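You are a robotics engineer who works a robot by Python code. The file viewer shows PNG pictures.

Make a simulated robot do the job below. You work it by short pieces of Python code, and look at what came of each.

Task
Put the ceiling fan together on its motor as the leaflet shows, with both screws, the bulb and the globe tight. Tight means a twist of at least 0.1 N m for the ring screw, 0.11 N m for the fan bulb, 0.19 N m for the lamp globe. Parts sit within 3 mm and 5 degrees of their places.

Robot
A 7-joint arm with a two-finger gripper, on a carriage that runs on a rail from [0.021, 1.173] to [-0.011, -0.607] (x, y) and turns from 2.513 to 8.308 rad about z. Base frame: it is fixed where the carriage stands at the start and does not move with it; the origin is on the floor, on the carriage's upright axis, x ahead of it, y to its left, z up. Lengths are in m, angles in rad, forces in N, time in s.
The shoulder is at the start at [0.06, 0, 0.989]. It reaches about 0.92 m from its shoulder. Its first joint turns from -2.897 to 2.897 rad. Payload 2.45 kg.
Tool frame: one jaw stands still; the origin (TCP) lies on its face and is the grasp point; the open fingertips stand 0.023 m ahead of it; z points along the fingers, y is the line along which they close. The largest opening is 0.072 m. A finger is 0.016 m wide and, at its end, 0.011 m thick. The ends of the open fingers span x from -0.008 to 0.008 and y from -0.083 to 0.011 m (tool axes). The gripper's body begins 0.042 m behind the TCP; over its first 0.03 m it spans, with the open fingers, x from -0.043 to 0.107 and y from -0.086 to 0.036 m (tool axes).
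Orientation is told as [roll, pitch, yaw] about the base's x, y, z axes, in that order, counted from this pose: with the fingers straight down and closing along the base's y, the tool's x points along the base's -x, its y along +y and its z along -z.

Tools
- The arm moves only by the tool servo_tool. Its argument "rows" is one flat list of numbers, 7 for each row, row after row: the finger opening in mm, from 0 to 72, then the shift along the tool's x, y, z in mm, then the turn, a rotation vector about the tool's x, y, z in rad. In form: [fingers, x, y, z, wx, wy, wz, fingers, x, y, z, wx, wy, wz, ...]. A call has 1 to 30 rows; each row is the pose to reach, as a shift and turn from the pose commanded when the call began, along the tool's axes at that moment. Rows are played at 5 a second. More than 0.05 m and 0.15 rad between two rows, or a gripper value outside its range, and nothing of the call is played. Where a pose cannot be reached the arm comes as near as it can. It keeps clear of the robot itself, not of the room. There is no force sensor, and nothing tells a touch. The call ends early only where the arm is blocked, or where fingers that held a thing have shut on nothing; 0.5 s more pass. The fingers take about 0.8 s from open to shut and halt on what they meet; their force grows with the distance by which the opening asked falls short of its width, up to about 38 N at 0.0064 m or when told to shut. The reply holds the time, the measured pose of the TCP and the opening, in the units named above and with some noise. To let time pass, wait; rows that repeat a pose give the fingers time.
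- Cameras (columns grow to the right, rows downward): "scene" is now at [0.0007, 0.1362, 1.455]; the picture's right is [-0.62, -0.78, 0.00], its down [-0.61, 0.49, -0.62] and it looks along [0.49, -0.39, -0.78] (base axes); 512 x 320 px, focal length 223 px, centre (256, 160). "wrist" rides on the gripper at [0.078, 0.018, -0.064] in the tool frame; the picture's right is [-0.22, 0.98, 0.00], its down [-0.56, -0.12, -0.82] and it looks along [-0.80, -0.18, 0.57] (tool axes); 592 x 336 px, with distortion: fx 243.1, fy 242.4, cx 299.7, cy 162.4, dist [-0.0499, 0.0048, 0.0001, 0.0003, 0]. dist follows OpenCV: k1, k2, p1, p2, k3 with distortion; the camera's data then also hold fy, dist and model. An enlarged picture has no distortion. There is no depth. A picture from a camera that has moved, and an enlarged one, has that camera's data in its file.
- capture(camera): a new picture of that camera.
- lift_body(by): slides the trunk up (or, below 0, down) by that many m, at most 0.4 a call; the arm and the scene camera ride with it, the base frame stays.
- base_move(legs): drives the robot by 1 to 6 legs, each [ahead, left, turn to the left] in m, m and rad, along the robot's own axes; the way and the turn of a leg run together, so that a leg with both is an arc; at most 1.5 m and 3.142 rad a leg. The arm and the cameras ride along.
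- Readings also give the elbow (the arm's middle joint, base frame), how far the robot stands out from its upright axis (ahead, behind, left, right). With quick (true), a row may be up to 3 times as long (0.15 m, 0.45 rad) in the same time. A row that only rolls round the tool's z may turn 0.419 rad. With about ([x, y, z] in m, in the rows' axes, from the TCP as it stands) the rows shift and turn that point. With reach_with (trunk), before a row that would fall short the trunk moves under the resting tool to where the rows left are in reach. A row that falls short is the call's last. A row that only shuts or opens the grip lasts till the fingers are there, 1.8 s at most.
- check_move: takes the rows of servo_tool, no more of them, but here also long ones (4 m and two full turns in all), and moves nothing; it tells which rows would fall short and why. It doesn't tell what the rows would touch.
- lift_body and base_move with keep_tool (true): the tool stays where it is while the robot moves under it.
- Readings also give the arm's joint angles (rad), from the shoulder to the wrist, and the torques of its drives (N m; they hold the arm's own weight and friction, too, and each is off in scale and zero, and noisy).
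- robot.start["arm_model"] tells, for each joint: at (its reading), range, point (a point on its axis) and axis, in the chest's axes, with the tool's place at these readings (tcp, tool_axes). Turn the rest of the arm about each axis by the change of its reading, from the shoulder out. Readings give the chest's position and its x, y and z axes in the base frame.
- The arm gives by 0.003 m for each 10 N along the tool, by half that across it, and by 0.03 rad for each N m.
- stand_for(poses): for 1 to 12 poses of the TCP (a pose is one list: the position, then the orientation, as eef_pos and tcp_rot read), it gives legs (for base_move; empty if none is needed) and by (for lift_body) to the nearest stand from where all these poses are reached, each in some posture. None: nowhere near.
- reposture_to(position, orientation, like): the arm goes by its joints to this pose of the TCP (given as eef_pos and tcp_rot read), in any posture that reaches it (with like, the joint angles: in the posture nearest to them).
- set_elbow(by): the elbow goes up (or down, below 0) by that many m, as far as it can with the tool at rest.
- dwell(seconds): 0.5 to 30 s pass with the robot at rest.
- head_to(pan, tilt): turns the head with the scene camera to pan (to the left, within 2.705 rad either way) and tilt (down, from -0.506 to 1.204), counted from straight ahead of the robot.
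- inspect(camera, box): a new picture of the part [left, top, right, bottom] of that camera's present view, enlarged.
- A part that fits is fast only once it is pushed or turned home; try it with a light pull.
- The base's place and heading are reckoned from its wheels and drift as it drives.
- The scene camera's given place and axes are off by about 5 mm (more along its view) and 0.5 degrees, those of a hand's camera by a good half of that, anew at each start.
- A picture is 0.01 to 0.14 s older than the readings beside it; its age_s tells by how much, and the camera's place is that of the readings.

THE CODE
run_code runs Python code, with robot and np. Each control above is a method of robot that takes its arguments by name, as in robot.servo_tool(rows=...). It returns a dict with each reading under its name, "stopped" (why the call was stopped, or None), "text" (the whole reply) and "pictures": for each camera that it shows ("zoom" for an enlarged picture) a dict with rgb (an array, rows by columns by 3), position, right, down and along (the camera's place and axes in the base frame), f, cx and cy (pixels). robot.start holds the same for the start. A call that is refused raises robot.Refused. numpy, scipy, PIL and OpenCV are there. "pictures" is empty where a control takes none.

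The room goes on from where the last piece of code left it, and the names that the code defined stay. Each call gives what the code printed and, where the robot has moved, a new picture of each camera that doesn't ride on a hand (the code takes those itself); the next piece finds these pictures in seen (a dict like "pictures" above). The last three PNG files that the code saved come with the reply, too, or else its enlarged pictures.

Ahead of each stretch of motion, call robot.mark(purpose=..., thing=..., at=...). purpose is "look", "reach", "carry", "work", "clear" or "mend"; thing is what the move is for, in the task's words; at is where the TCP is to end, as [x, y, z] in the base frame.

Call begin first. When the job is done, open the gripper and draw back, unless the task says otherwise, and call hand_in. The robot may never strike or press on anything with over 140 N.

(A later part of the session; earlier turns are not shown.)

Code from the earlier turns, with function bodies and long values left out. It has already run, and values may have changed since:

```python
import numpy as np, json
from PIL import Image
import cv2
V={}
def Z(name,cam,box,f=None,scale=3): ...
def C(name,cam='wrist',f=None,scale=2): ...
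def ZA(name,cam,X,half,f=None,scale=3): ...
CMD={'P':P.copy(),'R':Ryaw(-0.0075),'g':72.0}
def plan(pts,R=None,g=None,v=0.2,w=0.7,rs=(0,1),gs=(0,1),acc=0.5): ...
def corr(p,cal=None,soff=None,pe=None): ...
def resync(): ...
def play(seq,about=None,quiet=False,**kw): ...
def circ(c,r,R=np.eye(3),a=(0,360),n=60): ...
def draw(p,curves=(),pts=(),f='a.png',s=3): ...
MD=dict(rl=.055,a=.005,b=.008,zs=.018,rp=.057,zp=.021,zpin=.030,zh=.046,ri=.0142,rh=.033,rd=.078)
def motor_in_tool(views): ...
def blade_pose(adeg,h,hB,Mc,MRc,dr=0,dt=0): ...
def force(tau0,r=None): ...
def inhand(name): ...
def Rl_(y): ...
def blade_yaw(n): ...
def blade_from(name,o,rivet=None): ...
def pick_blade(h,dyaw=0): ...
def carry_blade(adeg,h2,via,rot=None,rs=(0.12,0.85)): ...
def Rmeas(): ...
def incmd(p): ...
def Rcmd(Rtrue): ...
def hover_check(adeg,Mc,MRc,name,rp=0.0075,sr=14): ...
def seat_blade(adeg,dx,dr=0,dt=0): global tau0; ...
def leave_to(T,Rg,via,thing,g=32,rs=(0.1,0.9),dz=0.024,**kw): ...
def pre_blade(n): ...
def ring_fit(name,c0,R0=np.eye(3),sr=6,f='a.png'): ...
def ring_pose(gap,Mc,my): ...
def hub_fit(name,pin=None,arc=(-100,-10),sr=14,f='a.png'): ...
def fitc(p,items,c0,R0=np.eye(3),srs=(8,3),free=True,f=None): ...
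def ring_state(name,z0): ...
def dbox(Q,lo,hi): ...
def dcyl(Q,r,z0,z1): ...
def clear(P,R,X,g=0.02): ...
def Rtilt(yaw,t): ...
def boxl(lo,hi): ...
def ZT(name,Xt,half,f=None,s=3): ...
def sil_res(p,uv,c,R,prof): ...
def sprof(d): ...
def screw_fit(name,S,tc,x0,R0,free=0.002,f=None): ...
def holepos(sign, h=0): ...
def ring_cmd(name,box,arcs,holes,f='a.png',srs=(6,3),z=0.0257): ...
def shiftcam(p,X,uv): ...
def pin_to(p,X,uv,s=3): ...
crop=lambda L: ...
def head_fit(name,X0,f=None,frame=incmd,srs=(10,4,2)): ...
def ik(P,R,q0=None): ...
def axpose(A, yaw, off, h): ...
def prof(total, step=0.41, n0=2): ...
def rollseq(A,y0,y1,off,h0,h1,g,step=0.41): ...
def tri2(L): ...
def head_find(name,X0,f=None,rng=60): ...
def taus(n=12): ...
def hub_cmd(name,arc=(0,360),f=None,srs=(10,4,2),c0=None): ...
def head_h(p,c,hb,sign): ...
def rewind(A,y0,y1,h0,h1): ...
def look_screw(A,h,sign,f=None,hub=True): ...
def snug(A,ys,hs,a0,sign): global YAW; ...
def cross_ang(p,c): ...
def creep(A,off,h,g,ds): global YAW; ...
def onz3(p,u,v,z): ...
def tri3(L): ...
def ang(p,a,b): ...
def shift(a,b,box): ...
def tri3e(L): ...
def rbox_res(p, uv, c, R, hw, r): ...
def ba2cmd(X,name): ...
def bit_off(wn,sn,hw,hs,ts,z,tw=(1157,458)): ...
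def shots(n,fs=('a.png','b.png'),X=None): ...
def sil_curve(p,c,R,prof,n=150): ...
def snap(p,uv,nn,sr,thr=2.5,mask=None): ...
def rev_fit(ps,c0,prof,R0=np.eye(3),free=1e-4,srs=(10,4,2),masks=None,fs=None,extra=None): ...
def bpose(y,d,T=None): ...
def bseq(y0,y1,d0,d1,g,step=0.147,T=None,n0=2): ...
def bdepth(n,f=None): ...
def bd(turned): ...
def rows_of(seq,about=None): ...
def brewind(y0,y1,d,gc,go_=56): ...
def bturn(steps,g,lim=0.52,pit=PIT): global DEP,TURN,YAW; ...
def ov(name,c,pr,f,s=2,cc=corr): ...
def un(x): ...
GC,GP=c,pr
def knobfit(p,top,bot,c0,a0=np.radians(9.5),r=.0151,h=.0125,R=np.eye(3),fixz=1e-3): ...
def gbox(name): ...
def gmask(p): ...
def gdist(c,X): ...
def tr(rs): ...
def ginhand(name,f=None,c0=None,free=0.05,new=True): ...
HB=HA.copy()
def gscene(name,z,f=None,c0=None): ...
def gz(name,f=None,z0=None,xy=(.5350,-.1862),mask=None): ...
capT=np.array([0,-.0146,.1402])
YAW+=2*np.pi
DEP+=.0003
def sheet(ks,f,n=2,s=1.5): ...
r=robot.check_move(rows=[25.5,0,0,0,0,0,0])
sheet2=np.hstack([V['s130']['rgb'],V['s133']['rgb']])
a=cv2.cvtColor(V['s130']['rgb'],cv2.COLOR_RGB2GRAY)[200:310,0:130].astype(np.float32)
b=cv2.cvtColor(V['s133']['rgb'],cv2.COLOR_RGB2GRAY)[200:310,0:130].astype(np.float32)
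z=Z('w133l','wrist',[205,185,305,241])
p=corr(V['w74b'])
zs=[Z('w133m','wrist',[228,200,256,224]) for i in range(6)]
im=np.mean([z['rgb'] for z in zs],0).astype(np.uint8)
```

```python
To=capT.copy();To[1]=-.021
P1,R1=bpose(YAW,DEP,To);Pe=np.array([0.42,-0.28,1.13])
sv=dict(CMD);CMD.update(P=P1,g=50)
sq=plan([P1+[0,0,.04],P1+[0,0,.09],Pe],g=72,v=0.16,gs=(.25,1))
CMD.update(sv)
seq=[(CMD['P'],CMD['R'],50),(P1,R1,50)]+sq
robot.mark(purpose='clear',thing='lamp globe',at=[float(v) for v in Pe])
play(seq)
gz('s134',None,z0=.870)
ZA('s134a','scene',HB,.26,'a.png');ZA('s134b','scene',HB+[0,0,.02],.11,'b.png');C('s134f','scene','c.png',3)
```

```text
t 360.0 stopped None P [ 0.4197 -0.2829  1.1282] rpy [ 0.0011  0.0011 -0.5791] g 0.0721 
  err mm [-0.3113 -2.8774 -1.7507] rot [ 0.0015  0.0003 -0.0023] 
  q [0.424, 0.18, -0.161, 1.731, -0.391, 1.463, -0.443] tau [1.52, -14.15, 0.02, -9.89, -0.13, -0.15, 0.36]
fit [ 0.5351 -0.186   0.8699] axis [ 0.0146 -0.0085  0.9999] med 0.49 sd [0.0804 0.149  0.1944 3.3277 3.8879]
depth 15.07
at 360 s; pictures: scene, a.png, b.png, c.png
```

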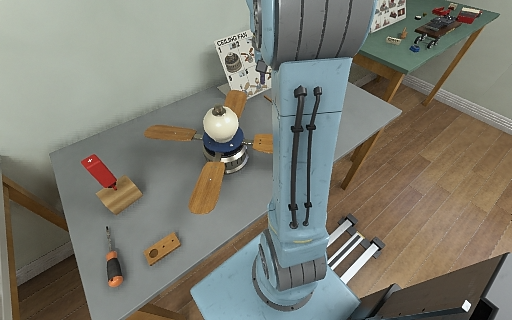

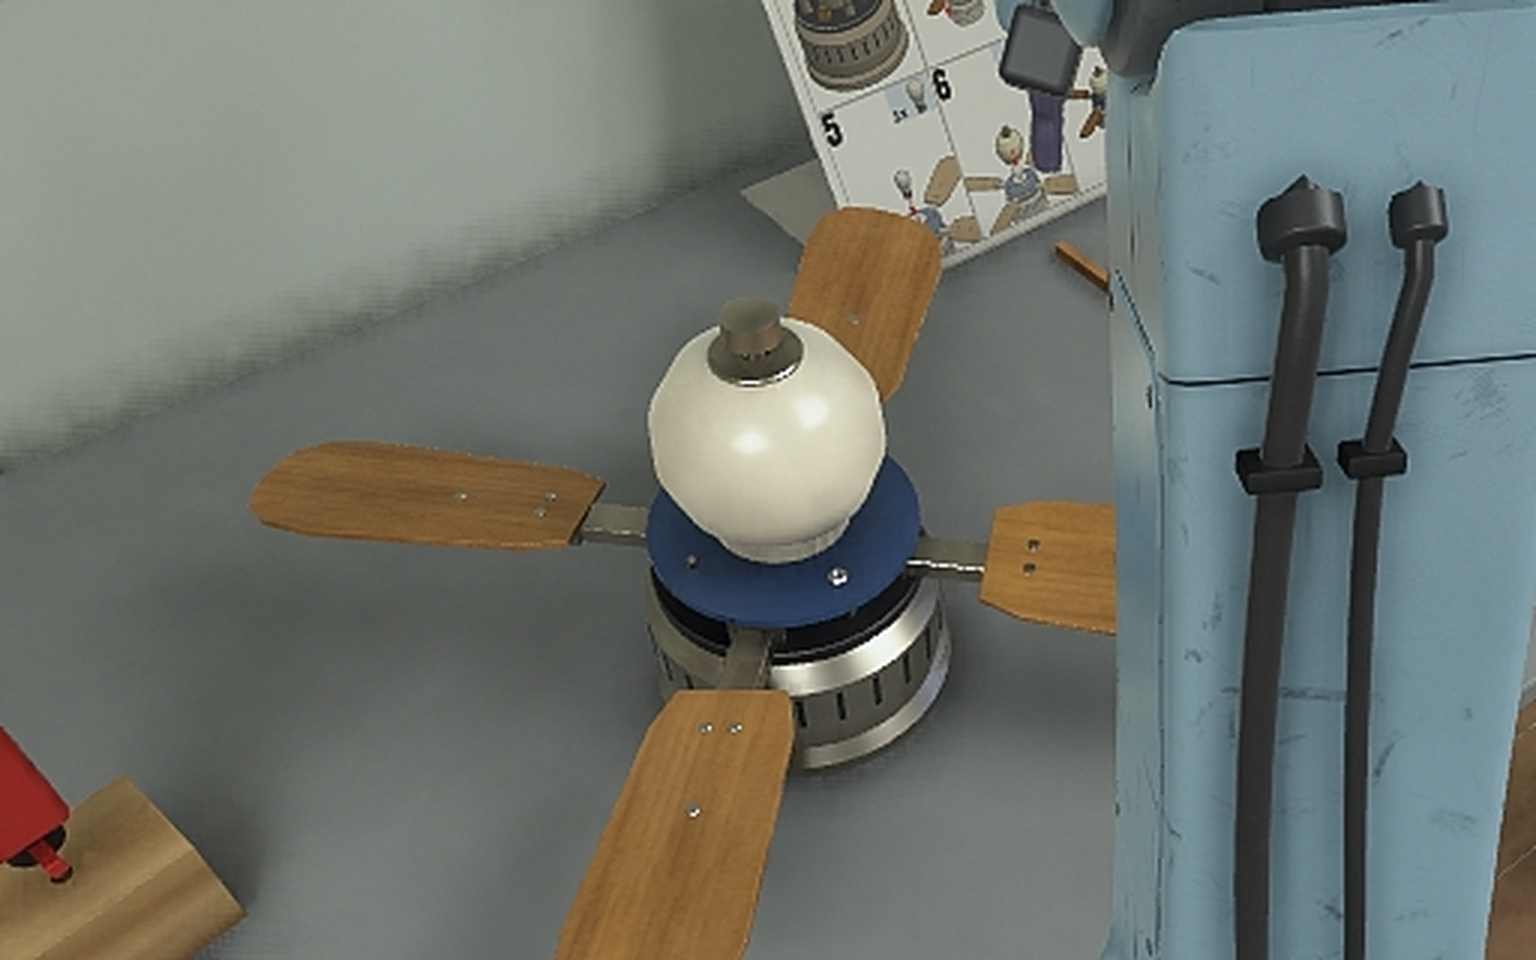

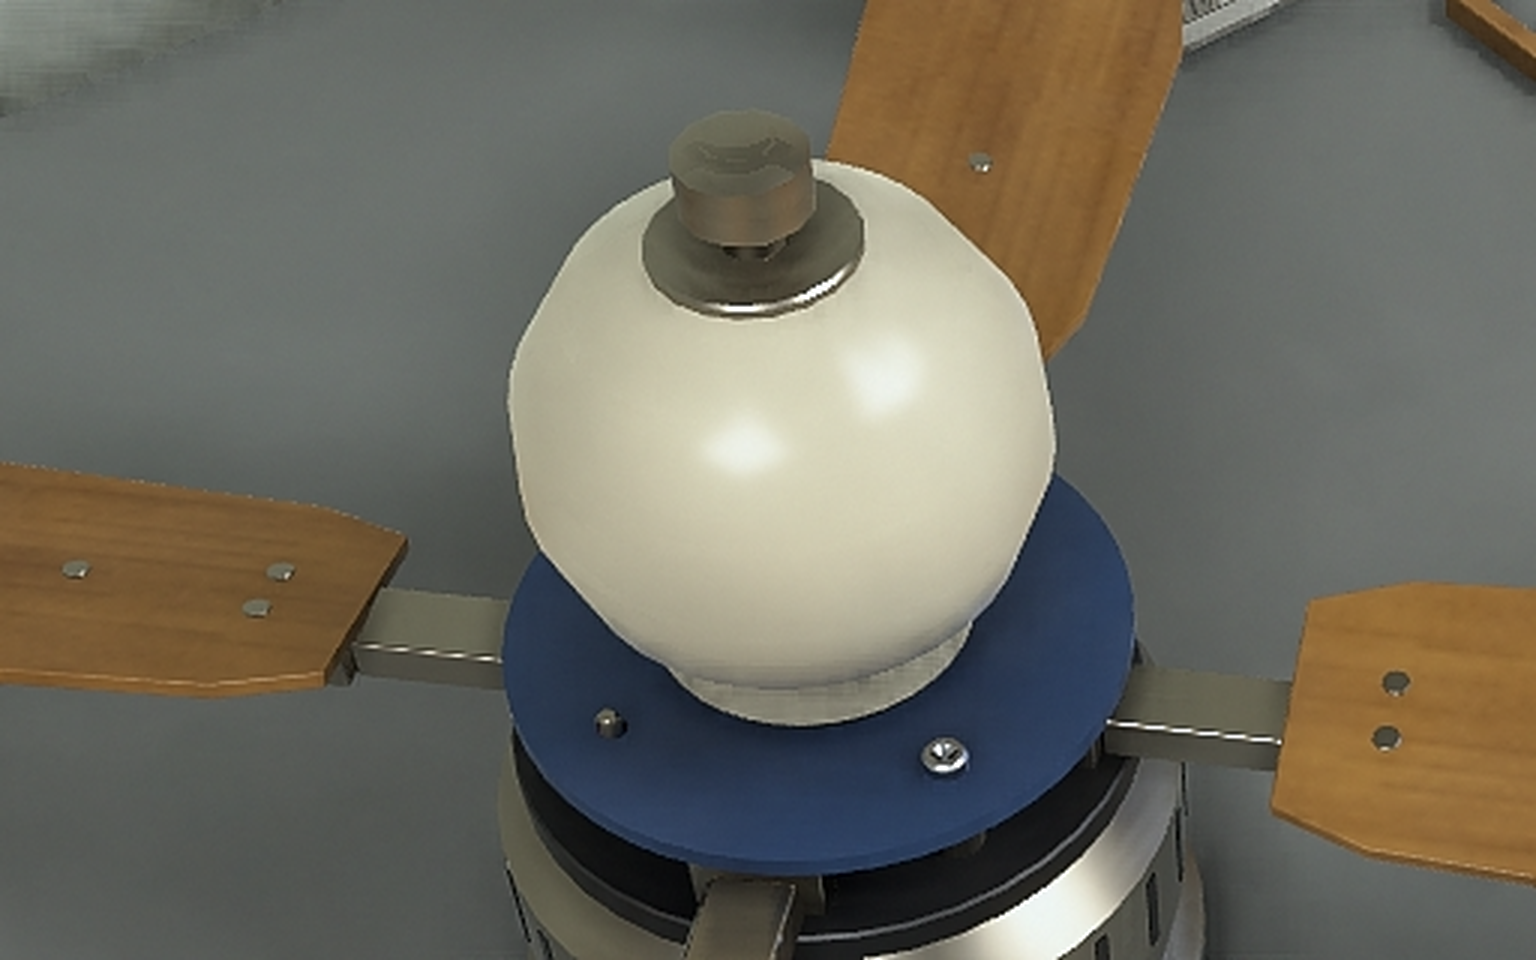

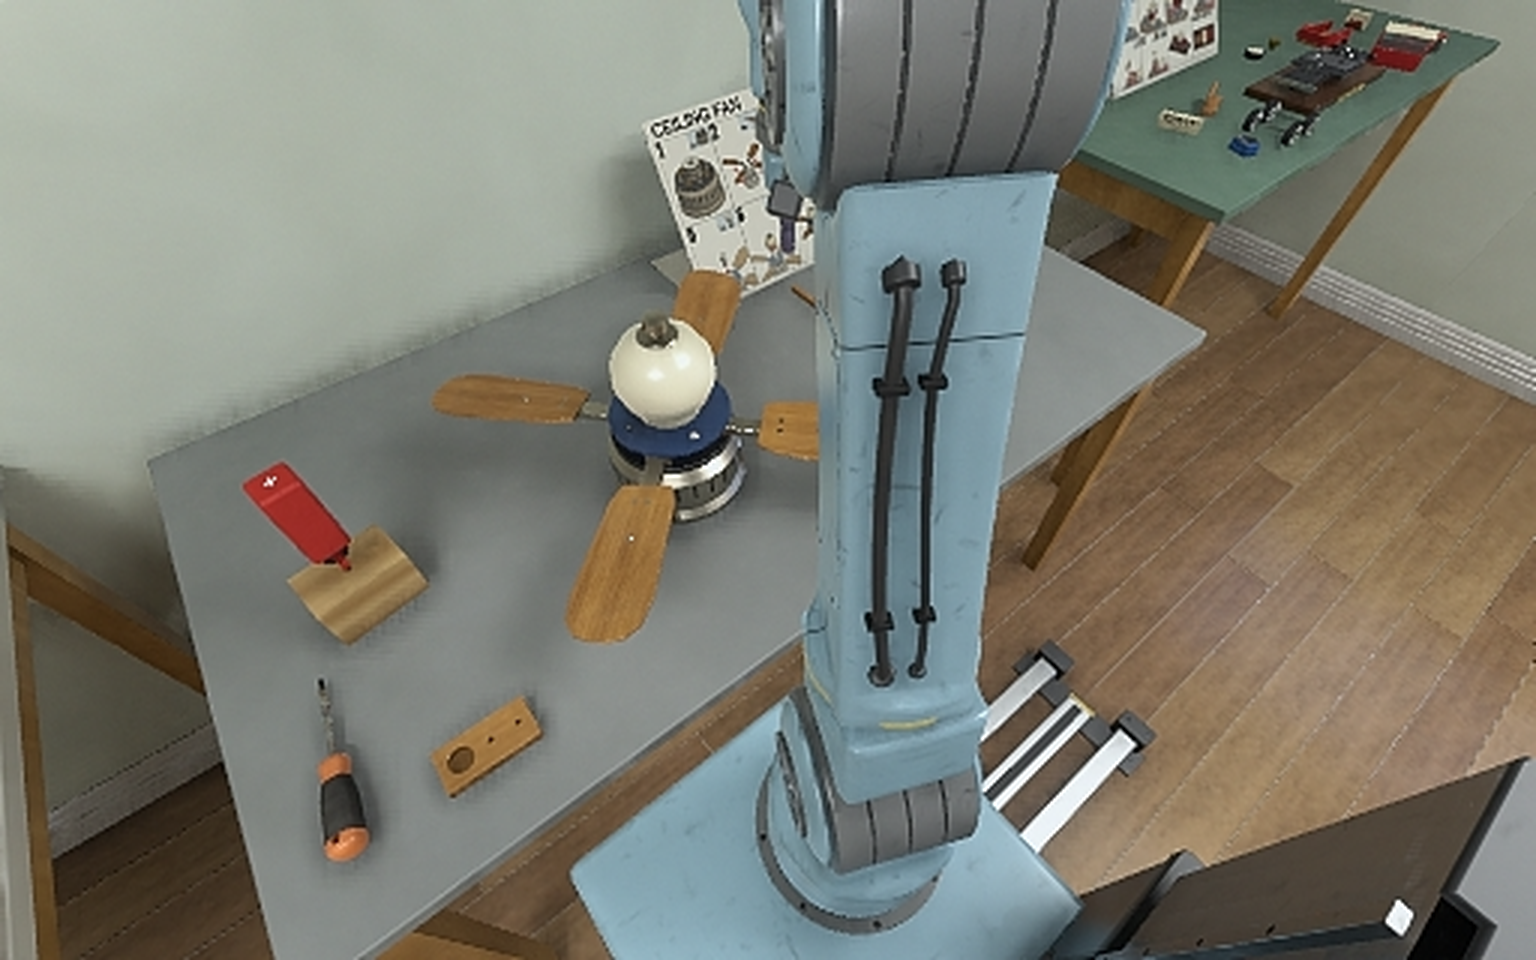

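```python
K=np.array([.5352,-.1864,.870+.134])
ZA('s135','scene',K-[0,0,.008],.03);p=corr(V['s135'])
a=np.radians(-32.2+14.8+30*np.arange(12))
draw(p,[(K+.0151*np.array([np.cos(t),np.sin(t),0]))[None] for t in a],[],'a.png')
C('w135','wrist','b.png')
```

```text
at 360 s; pictures: a.png, b.png
```

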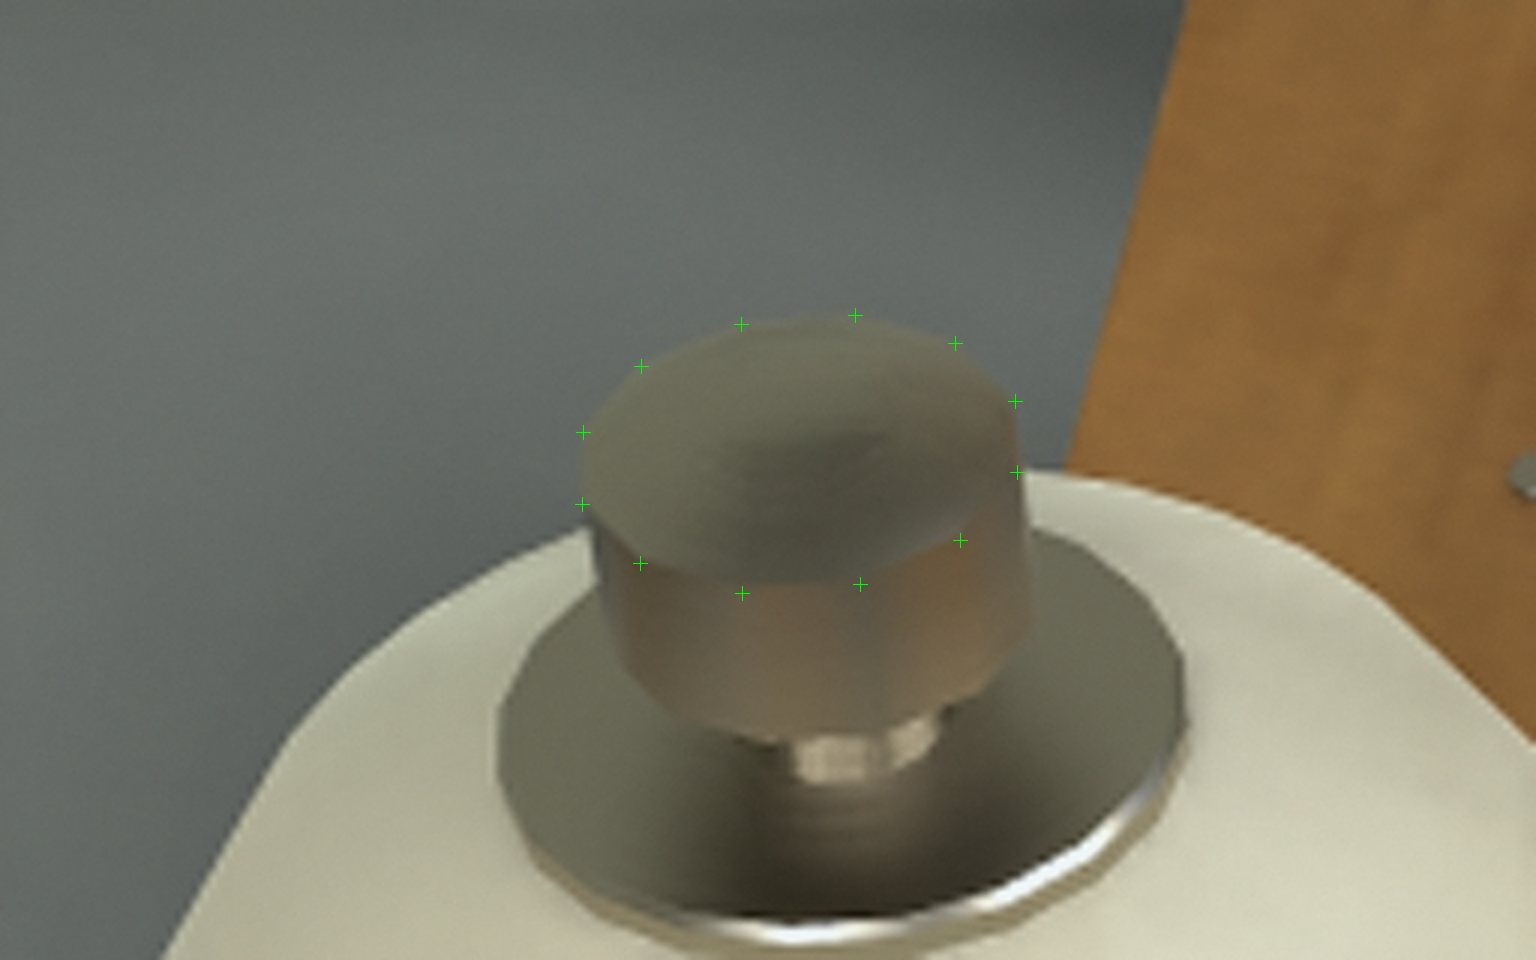

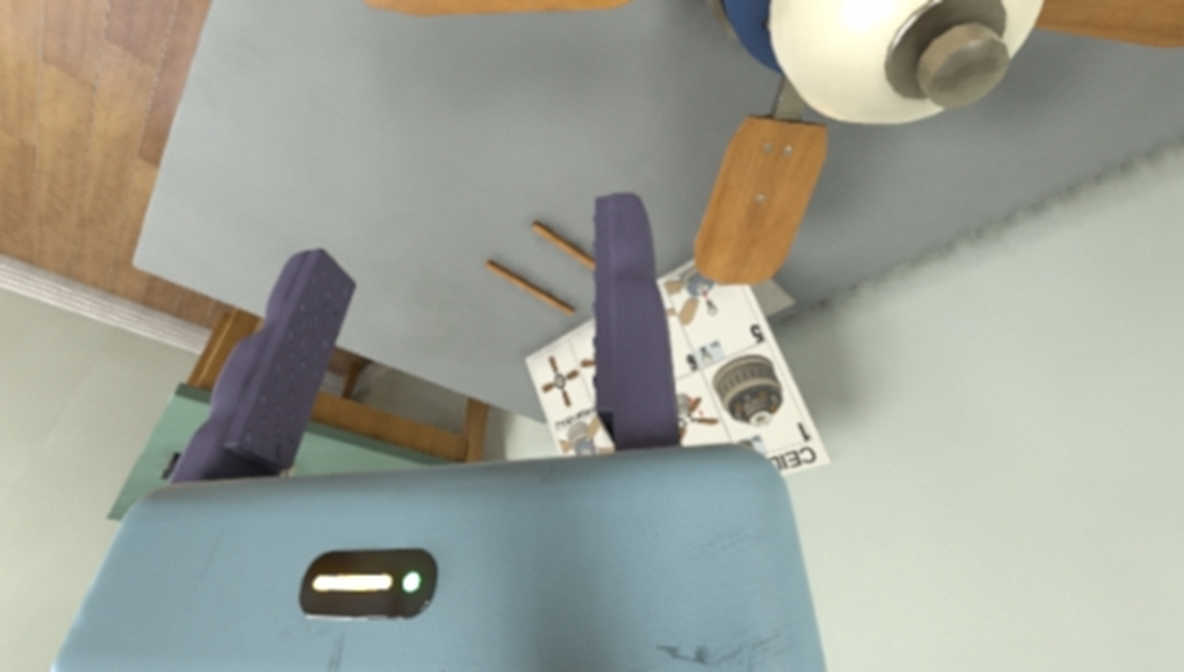

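Request:
hand_in()

```text
Handed in.
```

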